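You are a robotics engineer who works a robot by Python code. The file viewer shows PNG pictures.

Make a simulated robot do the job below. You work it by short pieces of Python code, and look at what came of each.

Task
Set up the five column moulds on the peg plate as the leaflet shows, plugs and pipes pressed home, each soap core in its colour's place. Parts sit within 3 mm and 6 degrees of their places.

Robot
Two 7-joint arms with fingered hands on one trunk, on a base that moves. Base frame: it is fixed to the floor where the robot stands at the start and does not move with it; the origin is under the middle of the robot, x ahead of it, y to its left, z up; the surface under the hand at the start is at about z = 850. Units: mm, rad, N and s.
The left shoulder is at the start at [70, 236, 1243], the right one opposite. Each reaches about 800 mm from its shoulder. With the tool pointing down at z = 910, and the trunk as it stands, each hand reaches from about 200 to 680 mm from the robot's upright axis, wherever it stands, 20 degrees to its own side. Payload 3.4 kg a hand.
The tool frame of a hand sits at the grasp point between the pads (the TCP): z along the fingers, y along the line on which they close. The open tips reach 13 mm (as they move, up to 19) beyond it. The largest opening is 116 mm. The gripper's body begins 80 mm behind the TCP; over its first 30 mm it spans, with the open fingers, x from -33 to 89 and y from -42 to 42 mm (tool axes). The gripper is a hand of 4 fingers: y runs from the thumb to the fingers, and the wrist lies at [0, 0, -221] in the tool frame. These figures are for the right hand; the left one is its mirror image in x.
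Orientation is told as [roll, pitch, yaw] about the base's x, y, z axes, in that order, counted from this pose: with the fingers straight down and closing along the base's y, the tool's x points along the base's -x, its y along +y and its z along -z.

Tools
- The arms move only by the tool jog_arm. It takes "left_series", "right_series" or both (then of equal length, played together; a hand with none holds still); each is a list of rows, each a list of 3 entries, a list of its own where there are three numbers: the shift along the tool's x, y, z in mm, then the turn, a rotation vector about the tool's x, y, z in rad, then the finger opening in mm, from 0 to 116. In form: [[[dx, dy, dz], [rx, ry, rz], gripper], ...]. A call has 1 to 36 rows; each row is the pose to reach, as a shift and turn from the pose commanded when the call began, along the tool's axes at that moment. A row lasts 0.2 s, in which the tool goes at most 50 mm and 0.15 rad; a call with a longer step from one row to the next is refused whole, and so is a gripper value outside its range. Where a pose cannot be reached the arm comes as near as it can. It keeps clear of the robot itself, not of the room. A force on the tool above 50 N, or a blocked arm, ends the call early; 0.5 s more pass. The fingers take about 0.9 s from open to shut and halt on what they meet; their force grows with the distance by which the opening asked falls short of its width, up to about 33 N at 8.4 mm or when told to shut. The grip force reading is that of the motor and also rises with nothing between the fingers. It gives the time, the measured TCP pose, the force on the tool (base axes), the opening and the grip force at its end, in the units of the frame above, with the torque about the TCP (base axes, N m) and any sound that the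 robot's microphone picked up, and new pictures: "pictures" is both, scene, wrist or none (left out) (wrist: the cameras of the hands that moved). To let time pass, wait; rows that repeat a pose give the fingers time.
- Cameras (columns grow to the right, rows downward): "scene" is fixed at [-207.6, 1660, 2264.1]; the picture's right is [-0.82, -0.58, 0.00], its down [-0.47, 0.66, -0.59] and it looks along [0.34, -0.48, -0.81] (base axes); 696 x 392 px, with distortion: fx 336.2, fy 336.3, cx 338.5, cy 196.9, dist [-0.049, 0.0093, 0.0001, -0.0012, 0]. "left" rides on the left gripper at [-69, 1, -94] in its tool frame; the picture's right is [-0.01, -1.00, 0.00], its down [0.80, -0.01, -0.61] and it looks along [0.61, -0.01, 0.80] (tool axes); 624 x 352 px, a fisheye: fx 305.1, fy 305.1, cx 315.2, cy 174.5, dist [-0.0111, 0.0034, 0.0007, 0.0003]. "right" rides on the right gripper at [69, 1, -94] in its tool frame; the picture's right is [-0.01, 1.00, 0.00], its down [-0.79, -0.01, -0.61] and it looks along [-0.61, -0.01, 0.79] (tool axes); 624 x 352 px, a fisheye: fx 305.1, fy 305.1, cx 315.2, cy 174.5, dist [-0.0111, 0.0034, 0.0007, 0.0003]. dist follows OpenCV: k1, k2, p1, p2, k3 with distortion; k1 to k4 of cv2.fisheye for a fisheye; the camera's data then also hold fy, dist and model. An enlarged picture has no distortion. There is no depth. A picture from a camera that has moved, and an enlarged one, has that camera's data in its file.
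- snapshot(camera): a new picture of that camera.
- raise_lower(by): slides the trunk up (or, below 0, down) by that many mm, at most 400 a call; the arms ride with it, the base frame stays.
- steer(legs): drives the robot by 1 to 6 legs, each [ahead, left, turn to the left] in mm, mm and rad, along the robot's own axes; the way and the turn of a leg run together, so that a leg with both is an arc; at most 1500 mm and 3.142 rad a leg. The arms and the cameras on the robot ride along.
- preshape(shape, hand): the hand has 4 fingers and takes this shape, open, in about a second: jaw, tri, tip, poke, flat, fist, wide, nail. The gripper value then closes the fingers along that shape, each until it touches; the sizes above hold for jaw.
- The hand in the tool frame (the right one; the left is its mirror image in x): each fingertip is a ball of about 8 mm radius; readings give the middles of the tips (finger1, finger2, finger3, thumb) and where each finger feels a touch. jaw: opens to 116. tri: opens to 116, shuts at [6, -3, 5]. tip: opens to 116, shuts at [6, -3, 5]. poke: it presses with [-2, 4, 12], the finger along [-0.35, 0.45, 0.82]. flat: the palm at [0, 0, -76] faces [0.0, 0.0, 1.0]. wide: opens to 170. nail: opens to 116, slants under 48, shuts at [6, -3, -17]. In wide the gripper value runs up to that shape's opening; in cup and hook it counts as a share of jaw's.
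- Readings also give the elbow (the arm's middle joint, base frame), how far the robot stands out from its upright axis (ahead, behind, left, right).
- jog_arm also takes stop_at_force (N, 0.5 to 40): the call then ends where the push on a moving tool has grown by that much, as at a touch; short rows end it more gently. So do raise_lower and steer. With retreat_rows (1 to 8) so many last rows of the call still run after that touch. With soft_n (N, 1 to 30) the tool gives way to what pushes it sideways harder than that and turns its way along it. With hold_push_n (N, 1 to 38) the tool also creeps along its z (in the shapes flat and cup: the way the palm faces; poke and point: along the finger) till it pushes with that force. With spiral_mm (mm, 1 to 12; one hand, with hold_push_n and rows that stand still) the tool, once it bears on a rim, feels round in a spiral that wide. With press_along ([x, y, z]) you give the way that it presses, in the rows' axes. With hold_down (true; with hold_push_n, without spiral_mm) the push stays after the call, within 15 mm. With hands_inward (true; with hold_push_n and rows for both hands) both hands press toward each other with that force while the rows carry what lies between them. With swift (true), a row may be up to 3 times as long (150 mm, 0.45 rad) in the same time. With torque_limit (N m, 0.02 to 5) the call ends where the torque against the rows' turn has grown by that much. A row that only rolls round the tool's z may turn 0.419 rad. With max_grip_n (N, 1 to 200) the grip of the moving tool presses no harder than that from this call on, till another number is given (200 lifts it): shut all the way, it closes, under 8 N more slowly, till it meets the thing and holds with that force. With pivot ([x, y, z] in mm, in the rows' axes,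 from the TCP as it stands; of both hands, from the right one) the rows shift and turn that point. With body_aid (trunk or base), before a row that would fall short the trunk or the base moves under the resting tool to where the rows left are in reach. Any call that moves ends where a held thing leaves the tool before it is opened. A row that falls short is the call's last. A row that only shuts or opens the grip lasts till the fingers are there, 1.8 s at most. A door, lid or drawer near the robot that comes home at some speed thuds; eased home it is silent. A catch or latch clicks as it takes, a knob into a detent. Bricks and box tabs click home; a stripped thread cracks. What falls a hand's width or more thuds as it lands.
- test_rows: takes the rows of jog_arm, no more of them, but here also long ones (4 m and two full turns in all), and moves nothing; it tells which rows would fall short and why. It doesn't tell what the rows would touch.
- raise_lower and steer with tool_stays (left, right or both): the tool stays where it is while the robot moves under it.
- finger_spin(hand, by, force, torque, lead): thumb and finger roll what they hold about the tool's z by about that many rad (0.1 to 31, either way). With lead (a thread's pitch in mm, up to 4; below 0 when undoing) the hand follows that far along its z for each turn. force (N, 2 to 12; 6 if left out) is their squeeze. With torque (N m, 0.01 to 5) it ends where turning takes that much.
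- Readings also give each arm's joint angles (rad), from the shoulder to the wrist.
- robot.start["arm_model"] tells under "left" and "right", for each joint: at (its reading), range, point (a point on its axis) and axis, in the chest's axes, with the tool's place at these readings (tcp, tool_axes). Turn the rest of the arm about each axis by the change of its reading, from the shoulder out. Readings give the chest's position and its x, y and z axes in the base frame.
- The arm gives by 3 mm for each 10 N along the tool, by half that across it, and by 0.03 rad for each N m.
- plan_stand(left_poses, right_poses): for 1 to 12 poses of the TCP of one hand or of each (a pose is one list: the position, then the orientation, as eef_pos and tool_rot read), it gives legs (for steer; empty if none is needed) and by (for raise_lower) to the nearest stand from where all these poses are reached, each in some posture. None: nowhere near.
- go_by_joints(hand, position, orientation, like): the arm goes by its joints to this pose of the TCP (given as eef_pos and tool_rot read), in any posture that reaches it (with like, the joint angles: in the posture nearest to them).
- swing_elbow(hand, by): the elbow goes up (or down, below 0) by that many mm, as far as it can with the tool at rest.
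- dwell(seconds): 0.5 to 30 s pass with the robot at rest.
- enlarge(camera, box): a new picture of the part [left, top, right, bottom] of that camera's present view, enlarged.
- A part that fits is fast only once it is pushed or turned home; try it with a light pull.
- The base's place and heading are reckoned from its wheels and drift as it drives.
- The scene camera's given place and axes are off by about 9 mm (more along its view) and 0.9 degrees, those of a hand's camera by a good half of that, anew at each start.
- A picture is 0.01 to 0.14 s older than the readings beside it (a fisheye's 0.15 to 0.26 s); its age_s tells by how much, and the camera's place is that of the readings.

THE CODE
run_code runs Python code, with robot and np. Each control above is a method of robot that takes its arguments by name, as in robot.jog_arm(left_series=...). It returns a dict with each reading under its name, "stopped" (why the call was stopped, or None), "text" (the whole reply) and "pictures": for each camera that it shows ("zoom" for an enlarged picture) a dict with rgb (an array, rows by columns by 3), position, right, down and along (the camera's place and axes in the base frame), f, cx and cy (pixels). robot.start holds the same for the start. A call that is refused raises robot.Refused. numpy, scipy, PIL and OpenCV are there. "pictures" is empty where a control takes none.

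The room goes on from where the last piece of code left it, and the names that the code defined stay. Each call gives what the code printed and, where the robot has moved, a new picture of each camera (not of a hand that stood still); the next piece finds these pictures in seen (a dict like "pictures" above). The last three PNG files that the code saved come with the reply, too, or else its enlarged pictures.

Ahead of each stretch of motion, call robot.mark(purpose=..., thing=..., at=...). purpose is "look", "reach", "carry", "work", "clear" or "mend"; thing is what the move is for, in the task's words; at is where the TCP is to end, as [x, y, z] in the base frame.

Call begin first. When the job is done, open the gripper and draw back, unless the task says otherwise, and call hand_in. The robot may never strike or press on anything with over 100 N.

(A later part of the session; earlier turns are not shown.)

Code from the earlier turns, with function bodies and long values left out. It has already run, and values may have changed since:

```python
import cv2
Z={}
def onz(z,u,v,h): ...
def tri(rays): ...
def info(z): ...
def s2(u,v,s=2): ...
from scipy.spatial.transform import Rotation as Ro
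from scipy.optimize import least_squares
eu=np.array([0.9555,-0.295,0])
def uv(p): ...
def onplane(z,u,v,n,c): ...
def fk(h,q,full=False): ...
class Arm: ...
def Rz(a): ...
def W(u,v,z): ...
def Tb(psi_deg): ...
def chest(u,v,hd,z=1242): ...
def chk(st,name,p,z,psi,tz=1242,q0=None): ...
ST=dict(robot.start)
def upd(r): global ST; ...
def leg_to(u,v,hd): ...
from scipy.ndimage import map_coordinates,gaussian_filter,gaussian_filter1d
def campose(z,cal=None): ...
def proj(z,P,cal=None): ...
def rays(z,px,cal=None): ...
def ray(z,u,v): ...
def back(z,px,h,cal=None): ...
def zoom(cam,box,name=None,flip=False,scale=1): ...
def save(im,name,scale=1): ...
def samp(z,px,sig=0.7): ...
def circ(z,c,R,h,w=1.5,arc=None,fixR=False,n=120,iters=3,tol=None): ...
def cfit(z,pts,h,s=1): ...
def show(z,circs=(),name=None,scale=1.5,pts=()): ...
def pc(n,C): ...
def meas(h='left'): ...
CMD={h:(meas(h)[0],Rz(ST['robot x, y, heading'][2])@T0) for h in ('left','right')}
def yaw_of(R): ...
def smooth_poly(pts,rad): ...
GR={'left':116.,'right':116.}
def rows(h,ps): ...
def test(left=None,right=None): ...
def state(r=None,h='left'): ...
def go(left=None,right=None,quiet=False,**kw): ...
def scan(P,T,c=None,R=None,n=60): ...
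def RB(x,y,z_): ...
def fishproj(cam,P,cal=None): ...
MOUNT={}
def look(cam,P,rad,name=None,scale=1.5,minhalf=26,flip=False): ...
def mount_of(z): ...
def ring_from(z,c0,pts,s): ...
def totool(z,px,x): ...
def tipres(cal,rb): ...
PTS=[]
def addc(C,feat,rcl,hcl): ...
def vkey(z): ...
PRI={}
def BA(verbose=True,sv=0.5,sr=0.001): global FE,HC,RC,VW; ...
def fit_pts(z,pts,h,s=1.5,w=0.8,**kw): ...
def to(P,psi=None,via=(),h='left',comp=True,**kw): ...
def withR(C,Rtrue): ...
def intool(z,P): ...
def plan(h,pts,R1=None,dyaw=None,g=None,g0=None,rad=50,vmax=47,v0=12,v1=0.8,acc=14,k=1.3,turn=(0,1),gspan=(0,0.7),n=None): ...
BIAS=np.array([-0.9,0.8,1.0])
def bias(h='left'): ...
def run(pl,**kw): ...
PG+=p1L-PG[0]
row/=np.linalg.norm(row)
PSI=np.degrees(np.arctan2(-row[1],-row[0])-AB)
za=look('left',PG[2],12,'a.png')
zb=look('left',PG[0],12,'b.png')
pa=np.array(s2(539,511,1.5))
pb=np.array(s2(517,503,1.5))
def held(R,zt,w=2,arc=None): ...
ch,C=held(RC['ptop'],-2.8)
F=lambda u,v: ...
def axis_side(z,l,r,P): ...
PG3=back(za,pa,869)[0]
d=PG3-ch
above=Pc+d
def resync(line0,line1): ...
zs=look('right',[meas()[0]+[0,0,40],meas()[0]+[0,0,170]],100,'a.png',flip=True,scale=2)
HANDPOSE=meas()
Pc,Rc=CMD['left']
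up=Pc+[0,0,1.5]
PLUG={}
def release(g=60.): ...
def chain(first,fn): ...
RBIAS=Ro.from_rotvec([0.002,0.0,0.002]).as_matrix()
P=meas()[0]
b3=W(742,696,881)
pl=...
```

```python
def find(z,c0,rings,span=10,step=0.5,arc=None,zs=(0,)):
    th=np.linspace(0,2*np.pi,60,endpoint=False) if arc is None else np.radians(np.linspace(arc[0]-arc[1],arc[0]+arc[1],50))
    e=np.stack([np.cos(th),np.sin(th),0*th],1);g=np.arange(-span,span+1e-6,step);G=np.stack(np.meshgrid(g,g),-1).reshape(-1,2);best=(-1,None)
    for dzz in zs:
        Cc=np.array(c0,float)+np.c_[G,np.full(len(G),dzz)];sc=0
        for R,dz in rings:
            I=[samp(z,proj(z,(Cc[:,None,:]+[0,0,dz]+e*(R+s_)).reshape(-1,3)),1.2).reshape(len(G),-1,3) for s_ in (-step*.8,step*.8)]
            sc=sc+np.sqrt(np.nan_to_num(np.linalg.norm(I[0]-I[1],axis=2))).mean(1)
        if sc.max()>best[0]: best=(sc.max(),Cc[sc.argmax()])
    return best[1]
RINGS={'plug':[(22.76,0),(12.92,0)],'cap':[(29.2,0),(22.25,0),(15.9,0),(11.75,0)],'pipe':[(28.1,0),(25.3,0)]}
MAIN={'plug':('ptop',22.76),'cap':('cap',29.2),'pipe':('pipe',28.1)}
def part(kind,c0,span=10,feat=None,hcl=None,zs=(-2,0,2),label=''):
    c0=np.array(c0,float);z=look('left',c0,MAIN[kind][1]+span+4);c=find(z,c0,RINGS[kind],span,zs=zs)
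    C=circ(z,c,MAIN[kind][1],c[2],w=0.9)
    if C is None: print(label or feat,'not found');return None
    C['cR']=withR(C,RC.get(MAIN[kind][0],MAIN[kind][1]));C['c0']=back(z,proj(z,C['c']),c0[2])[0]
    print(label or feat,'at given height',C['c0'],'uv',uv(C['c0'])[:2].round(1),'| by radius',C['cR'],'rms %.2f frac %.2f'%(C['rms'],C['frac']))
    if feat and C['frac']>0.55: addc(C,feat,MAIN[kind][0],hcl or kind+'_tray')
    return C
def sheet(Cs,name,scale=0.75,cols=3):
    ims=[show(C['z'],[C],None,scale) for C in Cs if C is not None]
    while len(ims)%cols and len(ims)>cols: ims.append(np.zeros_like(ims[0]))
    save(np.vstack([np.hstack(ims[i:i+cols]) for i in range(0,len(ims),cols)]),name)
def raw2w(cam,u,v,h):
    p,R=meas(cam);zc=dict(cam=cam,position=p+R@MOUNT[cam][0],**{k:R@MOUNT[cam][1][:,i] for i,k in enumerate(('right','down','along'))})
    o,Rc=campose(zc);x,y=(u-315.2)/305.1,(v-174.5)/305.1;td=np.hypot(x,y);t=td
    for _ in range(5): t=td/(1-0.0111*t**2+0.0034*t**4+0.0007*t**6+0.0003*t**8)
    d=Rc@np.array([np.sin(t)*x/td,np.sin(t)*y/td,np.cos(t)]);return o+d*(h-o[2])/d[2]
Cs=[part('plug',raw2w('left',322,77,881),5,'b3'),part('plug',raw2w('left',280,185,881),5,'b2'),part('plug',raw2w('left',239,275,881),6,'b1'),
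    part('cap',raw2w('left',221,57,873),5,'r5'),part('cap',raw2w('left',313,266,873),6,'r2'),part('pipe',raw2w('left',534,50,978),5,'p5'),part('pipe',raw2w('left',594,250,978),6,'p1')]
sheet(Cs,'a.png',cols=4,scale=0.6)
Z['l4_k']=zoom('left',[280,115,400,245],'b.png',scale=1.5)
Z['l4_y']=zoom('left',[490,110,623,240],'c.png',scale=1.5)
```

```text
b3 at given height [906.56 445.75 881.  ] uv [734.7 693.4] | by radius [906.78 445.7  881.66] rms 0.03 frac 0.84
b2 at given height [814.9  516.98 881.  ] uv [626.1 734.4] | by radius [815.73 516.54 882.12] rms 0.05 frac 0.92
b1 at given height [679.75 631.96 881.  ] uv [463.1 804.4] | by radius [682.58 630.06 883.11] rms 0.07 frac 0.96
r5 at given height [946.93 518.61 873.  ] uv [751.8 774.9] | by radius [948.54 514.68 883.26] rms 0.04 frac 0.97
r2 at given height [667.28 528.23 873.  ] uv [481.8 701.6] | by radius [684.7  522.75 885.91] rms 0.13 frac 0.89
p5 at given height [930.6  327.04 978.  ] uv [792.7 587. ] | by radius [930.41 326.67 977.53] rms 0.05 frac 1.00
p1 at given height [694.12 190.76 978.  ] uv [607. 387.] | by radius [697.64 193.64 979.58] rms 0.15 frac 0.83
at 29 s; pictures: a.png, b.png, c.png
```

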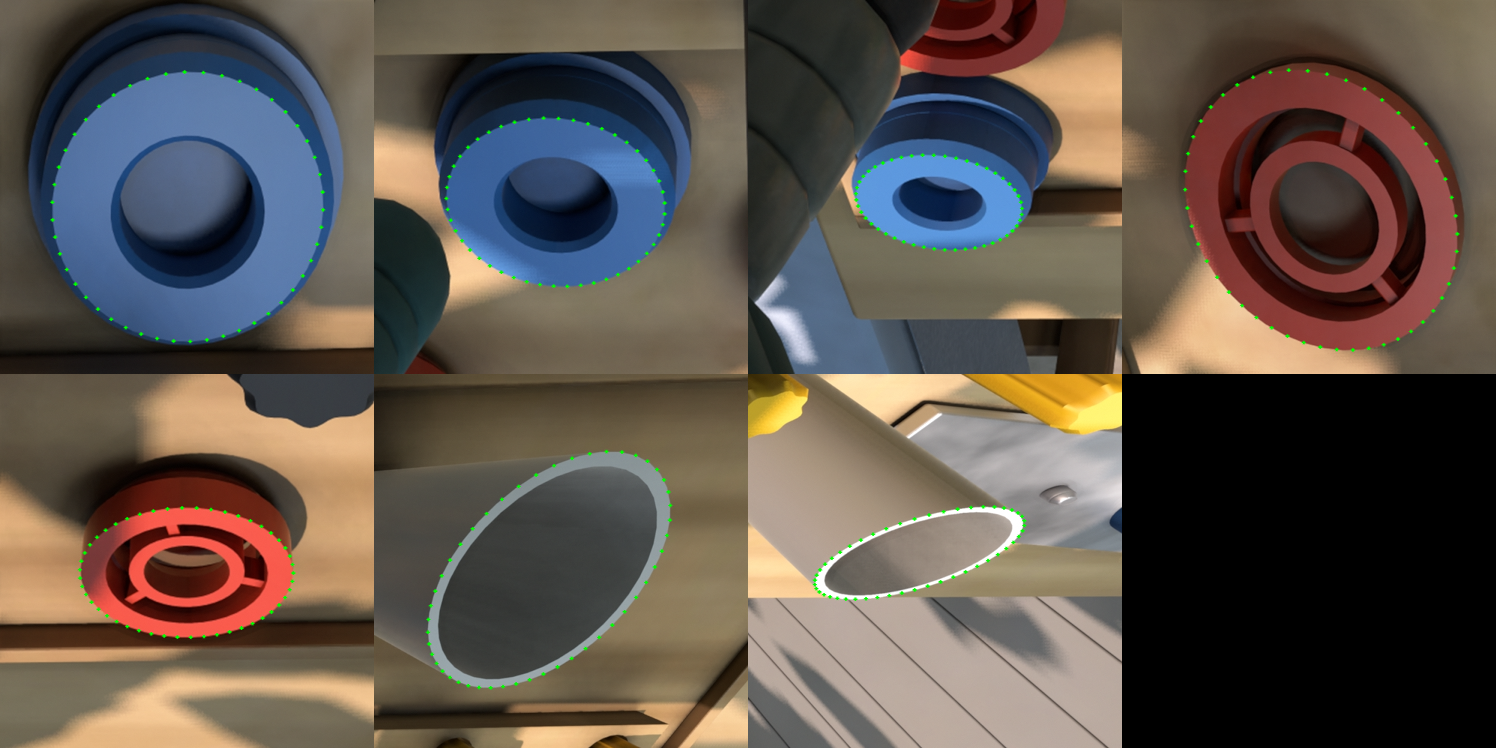

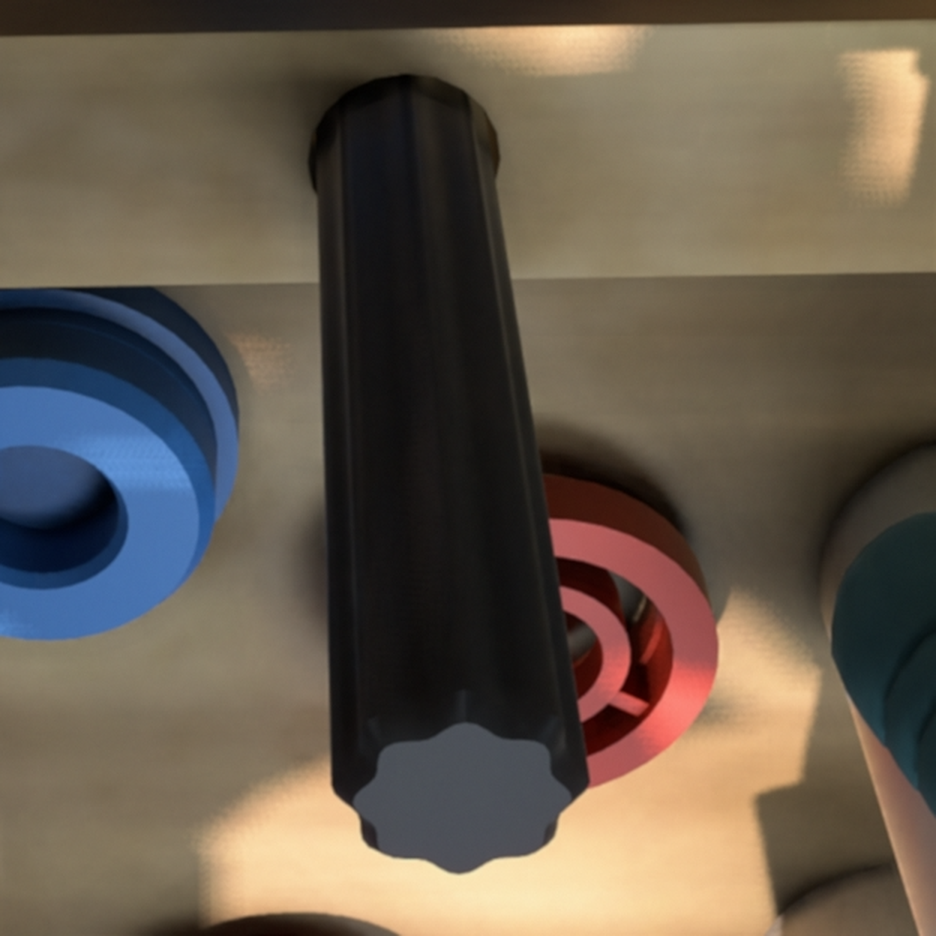

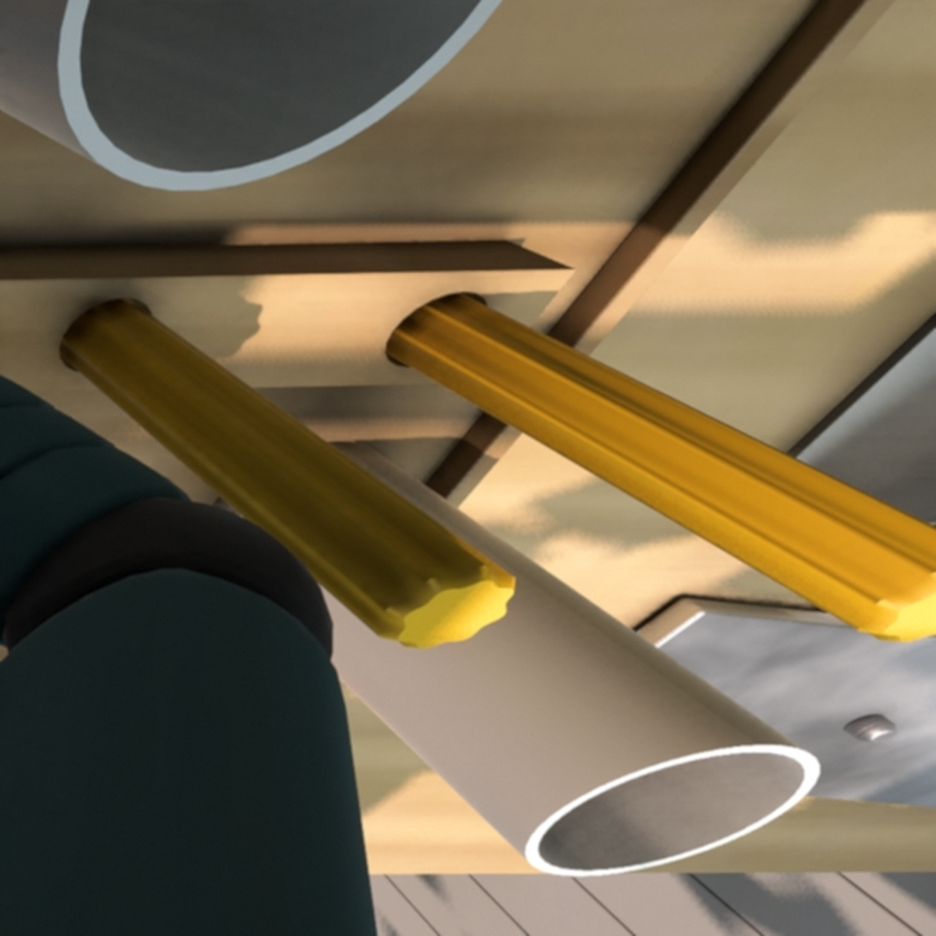

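```python
z=Z['l4_k']
hk,Rh=cfit(z,[(309,165),(320,120),(360,85),(408,74),(455,85),(490,120),(500,155)],876.5,1.5);print('hole',uv(hk),Rh)
star=[(465,722),(546,743),(573,801),(549,852),(459,874),(371,852),(353,801),(381,746)]
o,d=ray(z,*s2(*np.mean(star,0),1.5))
for h in (980,984,988): c,R_=cfit(z,star,h,1.5);print(h,uv(c),R_)
c,R_=cfit(z,star,984,1.5)
print('body radius',np.linalg.norm(np.diff(back(z,np.array([s2(332,783,1.5),s2(590,783,1.5)]),982),axis=0))/2)
PTS.append(dict(z=Z['l4_y'],feat='rackB',px=np.array(s2(573,268,1.5)),c=FE['rackB']))
PRI['h','cap_tray']=(875,4)
# pegs seen by the left camera
for zz,f,p in ((Z['l1_tray'],'peg1',s2(1172,604)),(zb,'peg1',pb),(Z['l4_y'],'peg1',s2(873,733,1.5))): PTS.append(dict(z=zz,feat=f,px=np.array(p),c=np.r_[PG[0][:2],868]))
BA(sv=0.8,sr=0.0015)
print({k:uv(np.r_[v[:2],0])[:2].round(1).tolist() for k,v in FE.items()})
# outline of the hand from the side picture
zs=Z['r_hand'];Ph,Rh_=HANDPOSE
for nm,p,y in (('box low out',(369,737),12),('box top out',(367,551),12),('palm corner',(408,765),-35),('cam low',(1105,703),0),('cam out',(1222,575),0),('knuckle',(375,1095),-50),('palm mid',(590,838),0)):
    o,d=ray(zs,*F(*p));o=Rh_.T@(o-Ph);d=Rh_.T@d
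    print(nm,[ (o+d*(yy-o[1])/d[1]).round(1) for yy in (y,-y)])
o,d=ray(zs,*F(655,400));o=Rh_.T@(o-Ph);d=Rh_.T@d;print('axis',o+d*(0-o[1])/d[1],o)
```

```text
hole [680.89 684.5  876.5 ] 11.99169853196293
980 [675.65 684.02 980.  ] 9.932569975615822
984 [679.97 684.52 984.  ] 9.621058058022733
988 [684.28 685.02 988.  ] 9.309546140456124
body radius 11.082303521018535
cal [-3.79 -3.46  0.16] [ 2.83 -2.65  3.23] sd [0.39 0.34 0.67] [2.06 2.38 2.18] tool off [-2.63  3.8   2.24] cost 219.9
{'cap': 29.11, 'pipe': 27.95, 'ptop': 22.69, 'sock': 12.87} {'cap_tray': 874.6, 'pipe_tray': 977.9, 'plug_tray': 882.2}
{'b1': [681.8, 631.5], 'b2': [816.0, 517.0], 'b3': [907.1, 446.0], 'b4': [868.1, 200.5], 'b5': [703.0, 294.1], 'p1': [695.2, 191.8], 'p5': [930.3, 327.1], 'r1': [588.5, 222.7], 'r2': [669.9, 528.1], 'r5': [947.4, 518.5], 'peg1': [537.4, 10.5, 881.6], 'rackA': [752.5, 168.9, 876.6], 'rackB': [787.5, 159.0, 877.0]}
view shifts [1.96 3.3  1.34 1.27 2.09 0.53]
poor [('peg1', 5.4), ('peg1', 1.9), ('peg1', 29.0)]
{'b1': [465.1, 804.5], 'b2': [627.2, 734.7], 'b3': [735.1, 693.7], 'b4': [770.4, 447.7], 'b5': [585.0, 488.4], 'p1': [607.6, 388.4], 'p5': [792.4, 587.0], 'r1': [496.6, 386.4], 'r2': [484.3, 702.2], 'r5': [752.3, 774.9], 'peg1': [510.4, 168.5], 'rackA': [669.2, 383.4], 'rackB': [705.5, 384.2]}
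box low out [array([ 54.3,  12. , -90.8]), array([ 44. , -12. , -92.1])]
box top out [array([  54.3,   12. , -123. ]), array([  44. ,  -12. , -122.5])]
palm corner [array([ 27.1, -35. , -89. ]), array([ 56. ,  35. , -84.5])]
cam low [array([-79.8,   0. , -98. ]), array([-79.8,   0. , -98. ])]
cam out [array([ -95.7,    0. , -116.9]), array([ -95.7,    0. , -116.9])]
knuckle [array([ 27.3, -50. , -36.8]), array([ 70.3,  50. , -16.1])]
palm mid [array([  6.7,   0. , -74.8]), array([  6.7,   0. , -74.8])]
axis [  -3.08    0.   -145.11] [-132.91 -422.52 -113.73]
at 29 s; pictures: none, as the robot has not moved
```

```python
PTS.pop();BA(sv=0.8,sr=0.0015)
def lean(psi,deg): return Tb(psi)@Ro.from_euler('y',np.radians(deg)).as_matrix()
Tl=lean(0,5);print('tool z',Tl[:,2],'along u',Tl[:,2]@eu)
def to(P,psi=None,via=(),h='left',T=None,**kw):
    R1=None
    if psi is not None: T=Tb(psi)
    if T is not None: R1=RBIAS.T@T
    return plan(h,[np.array(v,float)-BIAS for v in via]+[np.array(P,float)-BIAS],R1=R1,**kw)
BIAS=np.array([-0.5,0.8,0.8])
tgt=np.r_[FE['b3'],880]+2.0*eu
assert Tl[:,2]@eu<0
pl=to(tgt,T=Tl,via=[tgt+[0,0,70]+3*eu],turn=(0,0.6),v1=1.5)
r=run(pl,stop_at_force=None) if False else run(pl)
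C=part('plug',np.r_[FE['b3'],882],3,label='b3');print(intool(C['z'],C['cR']))
zs=zoom('scene',[285,95,325,135],'a.png',scale=2)
```

```text
cal [-3.8  -3.29  0.15] [ 5.24 -3.14  3.2 ] sd [0.35 0.34 0.67] [2.03 2.01 1.89] tool off [-2.5   3.81  2.12] cost 18.1
{'cap': 29.04, 'pipe': 27.99, 'ptop': 22.79, 'sock': 12.93} {'cap_tray': 874.9, 'pipe_tray': 977.7, 'plug_tray': 881.2}
{'b1': [681.7, 631.0], 'b2': [816.0, 516.7], 'b3': [907.4, 445.6], 'b4': [869.5, 199.8], 'b5': [704.2, 293.8], 'p1': [695.7, 191.3], 'p5': [930.9, 326.5], 'r1': [589.6, 222.0], 'r2': [671.6, 526.9], 'r5': [948.1, 518.0], 'peg1': [534.1, 12.9, 867.7], 'rackA': [753.3, 168.2, 876.1], 'rackB': [788.4, 158.1, 876.8]}
view shifts [0.94 0.91 1.06 0.63 0.95 0.79]
tool z [-0.08  0.03 -1.  ] along u -0.0871559715311826
t 30.4 tcp [907.3 445.1 881.1] uv [736. 693.] yawb -0.3 meas-cmd [-2.52  0.86  1.9 ] [ 0.62  2.24 -2.37] F [0.1, 0.3, -0.3] M [-0.02, 0.0, 0.01] w 59.9 gf 0.1
  q [0.841, 1.703, -1.623, 0.969, 2.15, -1.107, 1.51] elbow [ 490.  656. 1247.] chest z 1244.3
    {"left joints allow a turn about the tool's z of": [4.538, -1.396]}
b3 at given height [909.96 445.01 882.  ] uv [738.2 693.6] | by radius [907.46 445.69 879.13] rms 0.04 frac 0.97
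[-0.44  1.99  1.05]
at 30 s; pictures: scene, left, a.png
```

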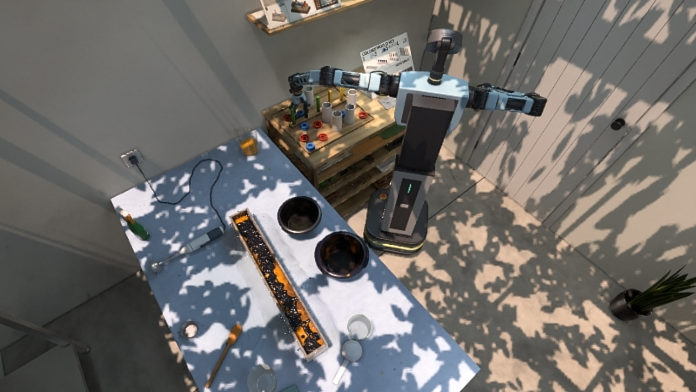

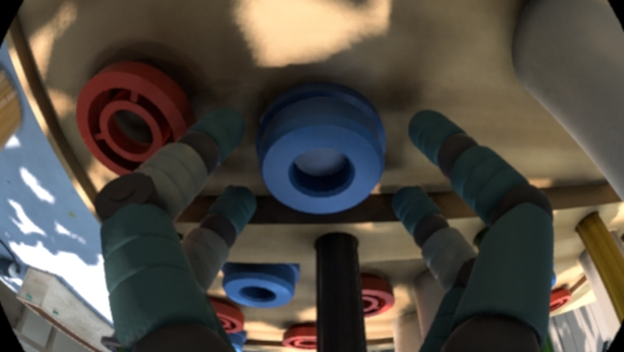

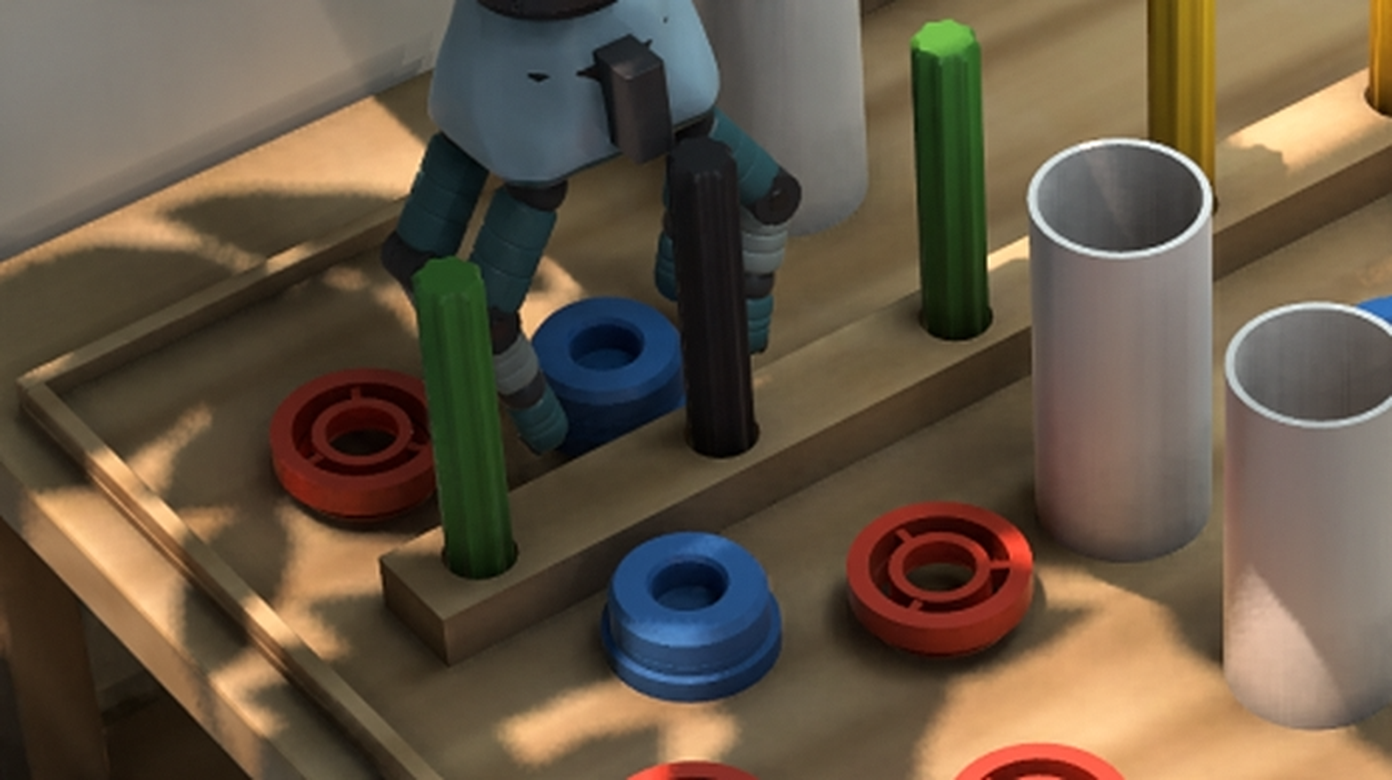

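```python
def close_on(shift,mid=52.,**kw):
    Pc,Rc=CMD['left'];P1=Pc+Rc@np.array(shift,float)
    return go([(P1,Rc,mid),(P1,Rc,0.)],**kw)
r=close_on([0,1.8,2.3])
if len(r.get('left_touch',[]))>=4 and 27<r['left_grip_width']<36:
    PG=PG+(np.r_[462.6,-142.0,0]-np.r_[PG[2][:2],0]);PG[:,2]=868
    P=CMD['left'][0]+BIAS
    stop=np.r_[(PG[1]+36*row)[:2],910]
    pl=to(stop,T=lean(PSI,5),via=[np.r_[P[:2],1040]+4*eu,W(640,450,1040),W(540,280,1025)],rad=[45,120,80],turn=(0.18,0.92))
    print(len(pl));print(np.array([uv(p[0]) for p in pl]).round(0).tolist())
    robot.mark(purpose='carry',thing='blue plug',at=[PG[1][0],PG[1][1],881])
    r=run(pl)
    za=look('left',PG[1],12,'a.png')
    zr=look('right',[PG[1]+[0,0,5],meas()[0]-[0,0,10]],35,'b.png',flip=True,scale=2)
    ch,C=held(RC['ptop'],-2);show(C['z'],[C],'c.png')
```

```text
t 32.3 tcp [907.3 448.  878.6] uv [735. 696.] yawb -0.3 meas-cmd [-2.87  1.99  1.69] [ 0.62  2.24 -2.37] F [0.1, -0.2, 0.1] M [0.0, 0.03, -0.02] w 31.3 gf 32.7
  q [0.838, 1.7, -1.632, 0.96, 2.162, -1.098, 1.499] elbow [ 489.  653. 1247.] chest z 1244.3
    {'left_touch': [[-15.8, 19.4, 4.9], [15.7, 18.0, 4.2], [16.4, -18.0, 4.0], [-17.1, -16.7, 3.8]], "left joints allow a turn about the tool's z of": [4.538, -1.396]}
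22
[[739.0, 695.0, 895.0], [739.0, 695.0, 926.0], [740.0, 695.0, 969.0], [740.0, 692.0, 1014.0], [728.0, 660.0, 1039.0], [711.0, 618.0, 1039.0], [693.0, 576.0, 1039.0], [676.0, 535.0, 1039.0], [659.0, 496.0, 1039.0], [641.0, 459.0, 1037.0], [623.0, 423.0, 1036.0], [604.0, 388.0, 1034.0], [584.0, 352.0, 1031.0], [563.0, 316.0, 1025.0], [545.0, 276.0, 1012.0], [531.0, 238.0, 993.0], [521.0, 202.0, 968.0], [512.0, 167.0, 943.0], [506.0, 141.0, 924.0], [502.0, 126.0, 913.0], [501.0, 122.0, 910.0], [501.0, 121.0, 909.0]]
t 38.3 tcp [514.2 -30.1 910.1] uv [500. 123.] yawb -97.4 meas-cmd [0.04 2.17 0.9 ] [-0.13  3.18  4.19] F [-0.4, -0.6, -0.6] M [-0.02, -0.03, 0.02] w 31.2 gf 32.7
  q [0.969, 0.635, -1.138, 1.669, 1.108, -1.738, 1.628] elbow [ 528.  408. 1119.] chest z 1241.5
    {'left_touch': [[-15.3, 18.4, 4.9], [16.0, 17.8, 4.0], [15.5, -18.2, 4.3], [-17.0, -17.2, 2.8]], "left joints allow a turn about the tool's z of": [4.712, -1.571]}
held (array([512.63, -32.22, 914.45]), 'R 22.76 rms 0.15 frac 0.81')
  centre [512.64 -32.19 914.37] in tool [-1.44  0.24 -4.25]
at 38 s; pictures: scene, left, a.png, b.png, c.png
```

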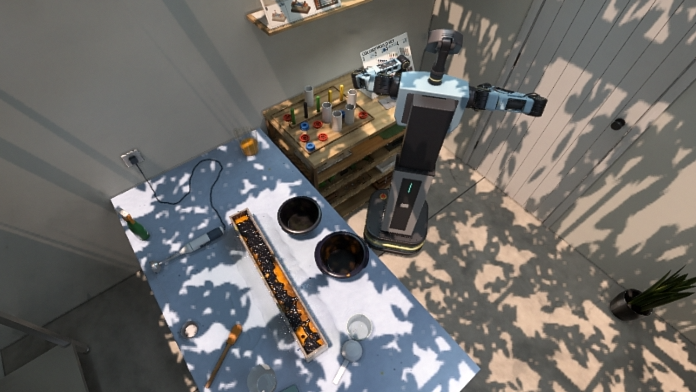

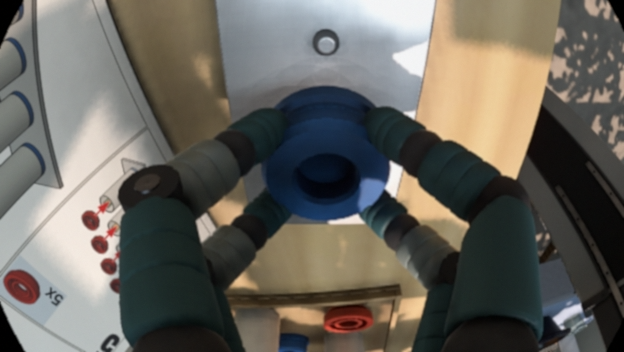

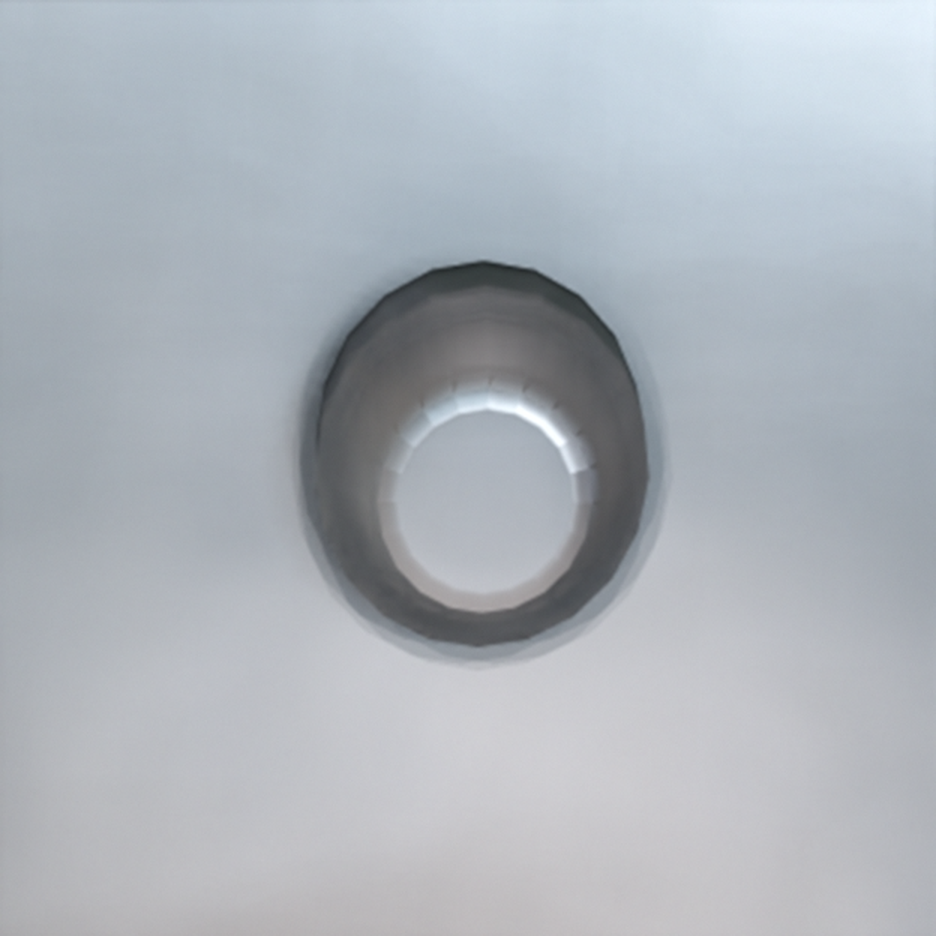

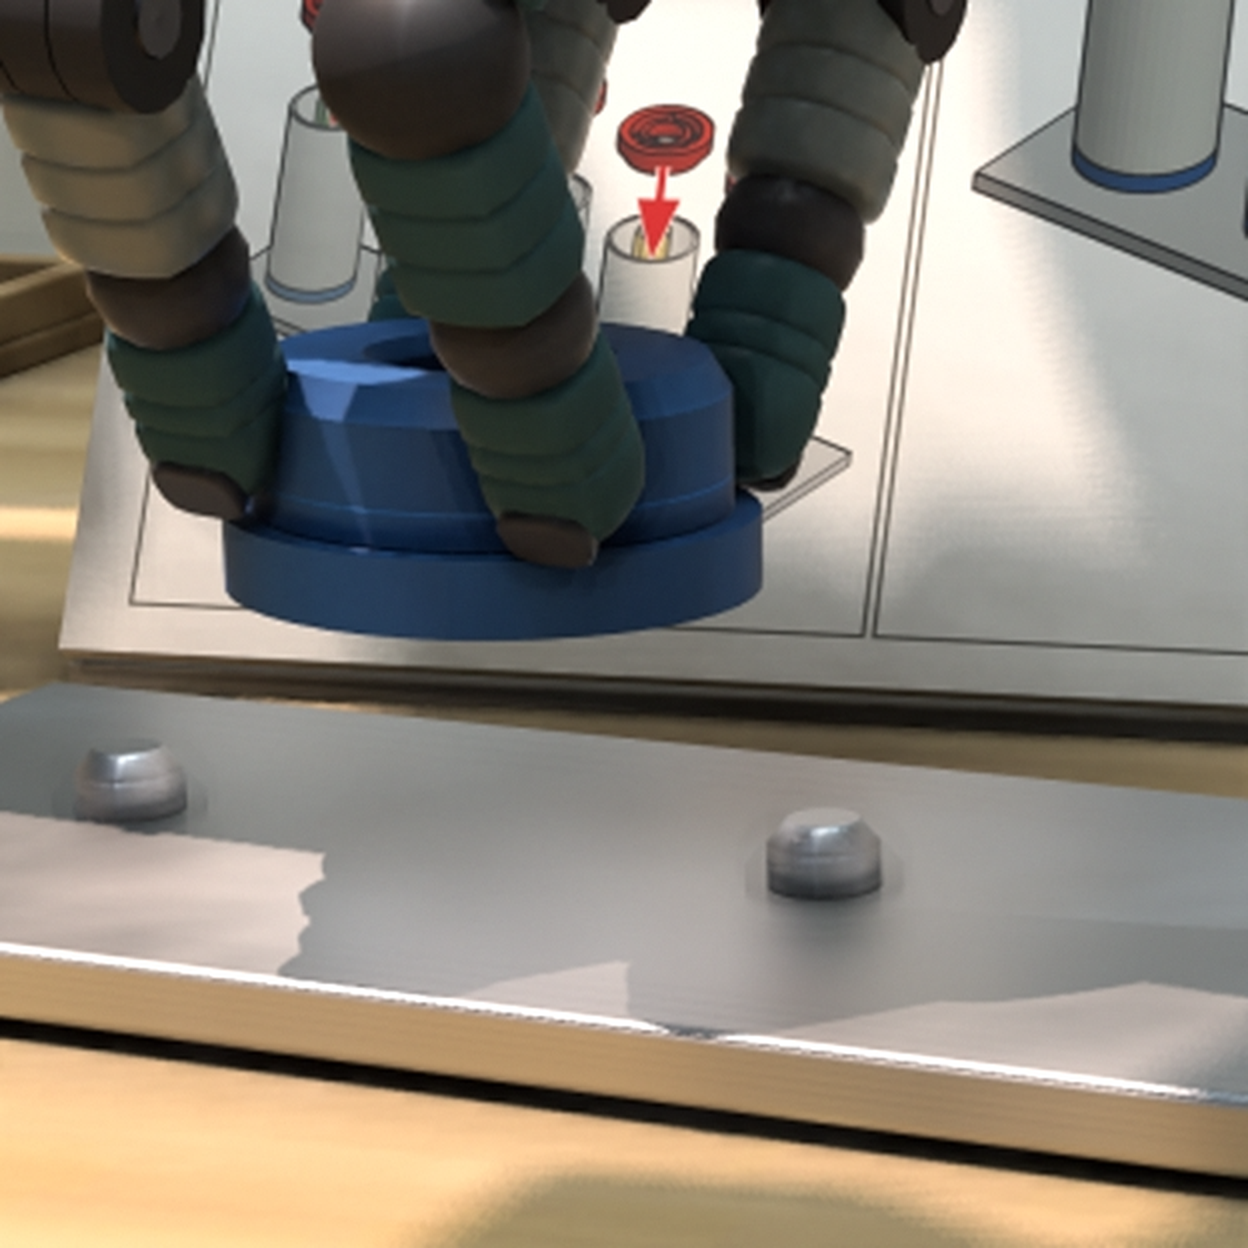

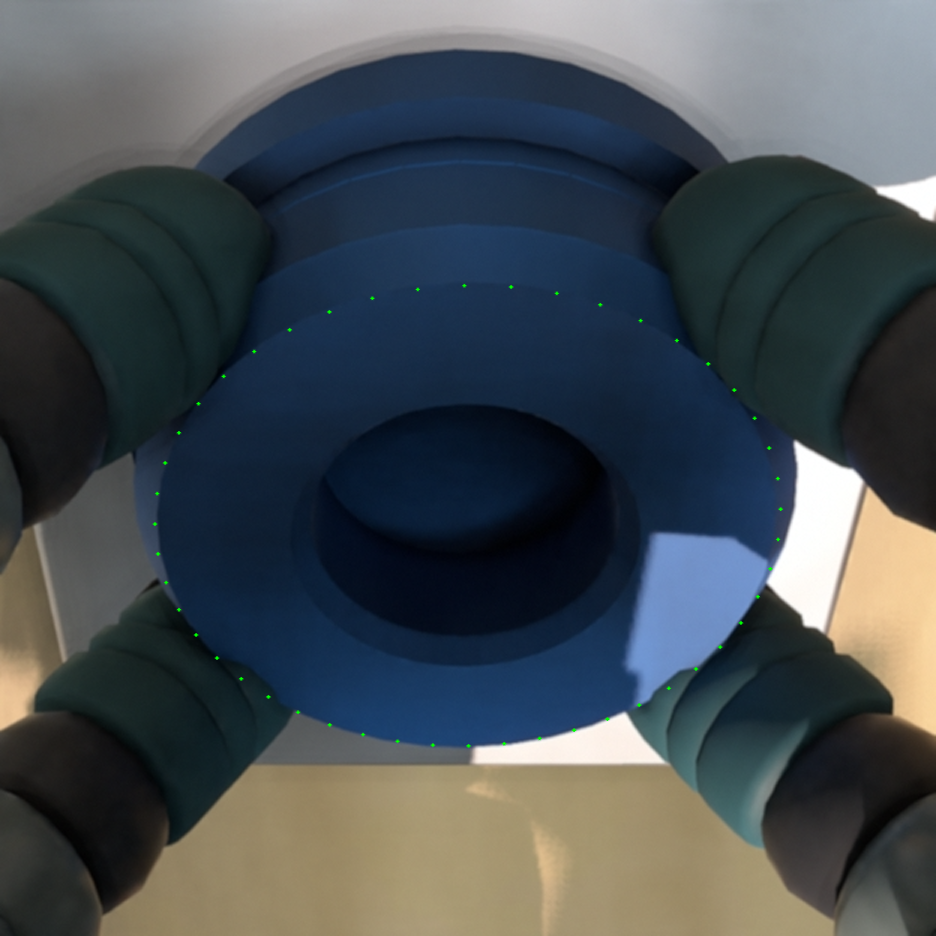

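```python
def peg(z,c0,h=868.3):
    ar=np.degrees(np.arctan2(row[1],row[0]))
    c=find(z,np.r_[c0[:2],h],[(3.1,0),(3.75,-0.3)],5,0.15)
    Cb=circ(z,c,6.1,h-4.3,w=0.8,arc=(ar,85),tol=0.1);Cf=circ(z,c,6.1,h-7.2,w=0.8,arc=(ar+180,70),tol=0.1)
    print('peg top',c);pc('  shoulder',Cb);pc('  foot',Cf);return c
pg=peg(za,PG[1]);print('manual',back(za,np.array(s2(487,502,1.5)),868.3)[0])
print('left d',pg-ch)
a_=axis_side(zr,F(226,584),F(762,582),ch);b_=axis_side(zr,F(767,882),F(881,882),pg);print(a_,b_,'right d',b_[0]-a_[0])
top=axis_side(zr,F(229,531),F(762,528),ch);print('spigot',axis_side(zr,F(287,400),F(733,400),ch))
```

```text
peg top [497.07 -65.12 868.3 ]
  shoulder (array([497.3 , -65.06, 864.  ]), 'R 6.27 rms 0.07 frac 0.93')
  foot (array([497.13, -65.16, 861.1 ]), 'R 5.97 rms 0.02 frac 1.00')
manual [496.99 -65.18 868.3 ]
left d [-15.57 -32.94 -46.07]
(array([512.49, -30.71, 887.14]), np.float64(28.000533208749804)) (array([497.06, -64.79, 858.2 ]), np.float64(5.967961392615929)) right d [-15.43 -34.08 -28.94]
spigot (array([512.75, -33.32, 906.38]), np.float64(23.01832708602257))
at 38 s; pictures: none, as the robot has not moved
```

```python
def edges3(z,c,ax,R,arc=None,w=0.8,n=90):
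    ax=ax/np.linalg.norm(ax);e1=np.array([1.,0,0]);e1-=ax*(e1@ax);e1/=np.linalg.norm(e1);e2=np.cross(ax,e1)
    th=np.linspace(0,2*np.pi,n,endpoint=False) if arc is None else np.radians(np.linspace(arc[0]-arc[1],arc[0]+arc[1],max(10,int(n*arc[1]/180))))
    e=np.outer(np.cos(th),e1)+np.outer(np.sin(th),e2);s=np.arange(-w-0.3,w+0.31,0.04)
    px=proj(z,(c+e[:,None,:]*(R+s)[None,:,None]).reshape(-1,3)).reshape(len(th),len(s),2);I=samp(z,px)
    g=np.linalg.norm(gaussian_filter1d(I,2.5,axis=1,order=1,mode='nearest'),axis=2);ok=~np.isnan(g).any(1);g=np.nan_to_num(g);g[:,:7]=0;g[:,-7:]=0;j=g.argmax(1);ok&=(j>7)&(j<len(s)-8)
    return px[np.arange(len(th)),j][ok]
def pose_fit(z,c0,rings,ax0=(0,0),w=(1.2,0.7,0.5),prior=0.1,name=None):
    """rings: (radius, offset along the axis, arc). Gives the centre and the axis."""
    x=np.r_[c0,ax0];A_=lambda x:np.array([x[3],x[4],1])/np.linalg.norm([x[3],x[4],1])
    for ww in w:
        E=[rays(z,edges3(z,x[:3]+A_(x)*dz,A_(x),R,arc,ww)) for R,dz,arc in rings]
        def f(x):
            ax=A_(x);out=[]
            for (R,dz,arc),(o,d) in zip(rings,E):
                c=x[:3]+ax*dz;P=o+d*(((c-o)@ax)/(d@ax))[:,None];out.append(np.linalg.norm(P-c,axis=1)-R)
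            return np.concatenate(out+[(x[3:]-np.array(ax0))/prior*0.1])
        x=least_squares(f,x,loss='cauchy',f_scale=0.1,x_scale=[1,1,1,.02,.02]).x
    rs=f(x)
    if name:
        ax=A_(x);e1=np.cross([0,1,0],ax);e1/=np.linalg.norm(e1);e2=np.cross(ax,e1);th=np.linspace(0,2*np.pi,48,endpoint=False)
        im=show(z);
        for R,dz,arc in rings:
            for p in (proj(z,x[:3]+ax*dz+R*(np.outer(np.cos(th),e1)+np.outer(np.sin(th),e2)))+.5)*1.5-.5: cv2.circle(im,(int(p[0]*16),int(p[1]*16)),20,(0,255,0),-1,cv2.LINE_AA,4)
        save(im,name)
    print('centre',x[:3],'tilt deg',np.degrees(x[3:]),'inliers %.2f'%(abs(rs)<0.2).mean())
    return x[:3],A_(x)
# profile of the plug from the level views in the tray
for zz,c_ in ((Z['l2_b4'],None),(Z['l3_b4'],None)):
    c0_=find(zz,np.r_[FE['b4'],881],RINGS['plug'],4,zs=(-2,0,2));Ct_=circ(zz,c0_,22.8,c0_[2],w=0.8);c0_=withR(Ct_,22.79)
    toward=np.degrees(np.arctan2(*(campose(zz)[0]-c0_)[[1,0]]))
    for dz in (-15.5,-22):
        Cf=circ(zz,c0_,28,c0_[2]+dz,w=0.7,arc=(toward,45),fixR=True,iters=1)
        E=Cf['px'];hs=[h for h in np.arange(-26,-12,0.05)];er=[np.median(np.linalg.norm(back(zz,E,c0_[2]+h)[:,:2]-c0_[:2],axis=1))-28.05 for h in hs]
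        print(dz,'->',hs[int(np.argmin(np.abs(er)))],len(E))
```

```text
-15.5 -> -15.649999999999853 23
-22 -> -23.349999999999962 28
-15.5 -> -15.899999999999856 30
-22 -> -23.749999999999968 22
at 38 s; pictures: none, as the robot has not moved
```

```python
def held_plug(name=None):
    P=meas()[0];z=look('left',P,36);toward=np.degrees(np.arctan2(*(campose(z)[0]-P)[[1,0]]))
    c0=find(z,P+[0,0,3],RINGS['plug'],3,0.4,zs=(-2,-1,0,1,2))
    c,ax=pose_fit(z,c0,[(22.79,0,None),(12.93,0,(toward+180,120)),(28.05,-15.8,(toward,30)),(28.05,-23.55,(toward,35))],name=name)
    print('  in tool',intool(z,c),'foot',c-23.55*ax);return c-23.55*ax,ax
foot,ax=held_plug('a.png');print(pg-foot)
```

```text
centre [512.97 -31.59 913.55] tilt deg [-0.07 -1.23] inliers 0.95
  in tool [-0.83  0.3  -3.38] foot [512.99 -31.08 890.  ]
[-15.93 -34.04 -21.7 ]
at 38 s; pictures: a.png
```

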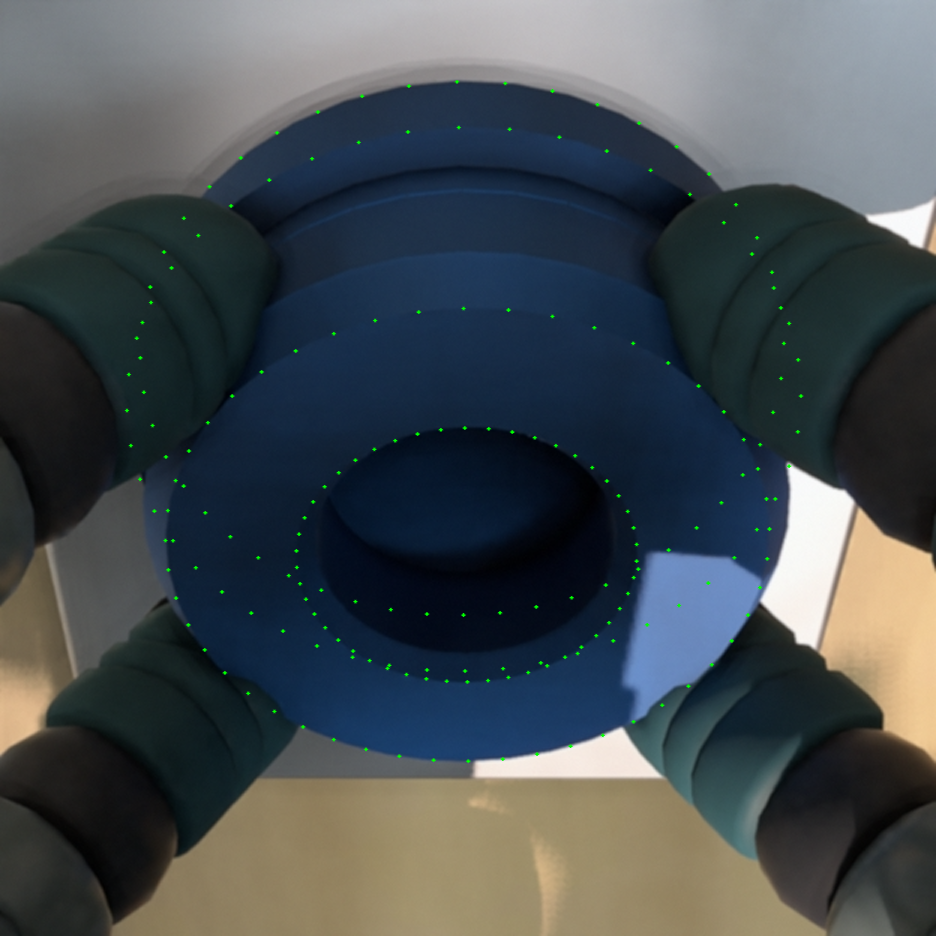

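```python
def aligned(foot,ax,target,level=True):
    """commanded pose that puts the held part's foot at target, upright"""
    Pc,Rc=CMD['left'];rv=np.cross(ax,[0,0,1.]) if level else np.zeros(3);Rr=Ro.from_rotvec(rv).as_matrix()
    tcp=Pc+BIAS
    return Pc+(np.array(target)+Rr@(tcp-foot)-tcp),Rr@Rc
def press_rows(Pt,Rt,clear,over,step=3.,rad=15,fine=None):
    """from here to 'clear' mm above the seat pose, then straight down to 'over' mm past it"""
    g=GR['left'];Pc=CMD['left'][0];h0=Pc[2]-Pt[2];fine=clear if fine is None else fine
    pts=[Pt+[0,0,max(clear+4,(h0+clear)/2)],Pt+[0,0,clear]]
    pl=plan('left',pts,R1=Rt,rad=rad,vmax=5,v0=5,v1=5,turn=(0,0.7))
    pl+=[(Pt+[0,0,s],Rt,g) for s in np.arange(clear-5,fine,-5.)]
    s0=pl[-1][0][2]-Pt[2]
    pl+=[(Pt+[0,0,s],Rt,g) for s in np.arange(s0-step,-over-1e-6,-step)]
    return pl
def press(Pt,Rt,clear,over,force,**kw):
    pl=press_rows(Pt,Rt,clear,over,**kw);r=run(pl,stop_at_force=force)
    if r is not None and r['stopped']: resync(Pt+[0,0,50],Pt)
    print('  seat expected',Pt[2]+BIAS[2],'got',meas()[0][2],'heard',r.get('heard'));return r
def pull(dz=1.6):
    Pc,Rc=CMD['left'];Fx=np.array(ST['left_wrist_force']);up=Pc+[0.12*Fx[0],0.12*Fx[1],dz+0.3*max(0,Fx[2]-1)];z0=meas()[0][2]
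    r=go([(up,Rc,GR['left'])]*3,quiet=True);print('pull: mean force',r.get('left_mean force'),'rose',round(meas()[0][2]-z0,1),r.get('heard'));return r
Pt,Rt=aligned(foot,ax,pg-[0,0,7.2])
r=press(Pt,Rt,clear=12,over=9,force=15)
zr=look('right',[PG[1]+[0,0,5],PG[2]+[0,0,5]],35,'a.png',flip=True,scale=2)
```

```text
t 42.2 tcp [497.3 -66.2 881.8] uv [495.  83.] yawb -97.7 meas-cmd [-0.96 -0.32 10.5 ] [-1.03  3.56 -0.47] F [-0.7, 1.4, 3.2] M [-0.06, 0.06, -0.08] w 31.2 gf 33.0
  q [0.969, 0.499, -1.169, 1.489, 1.04, -1.665, 1.585] elbow [ 511.  373. 1106.] chest z 1241.5
  STOP stopped in row 16 (left hand): the force on the tool changed by as much as was asked; the commanded pose now lies on the row's line, as far along as the tool got {'left_touch': [[-15.8, 18.0, 4.3], [16.4, 18.4, 3.4], [16.5, -17.9, 2.6], [-16.9, -16.4, 2.8]], "left joints allow a turn about the tool's z of": [4.712, -2.094], 'heard': 'snap', 'stopped in row 16 (left hand)': "the force on the tool changed by as much as was asked; the commanded pose now lies on the row's line, as far along as the tool got"}
  seat expected 881.1007852417756 got 881.8 heard snap
at 42 s; pictures: scene, left, a.png
```

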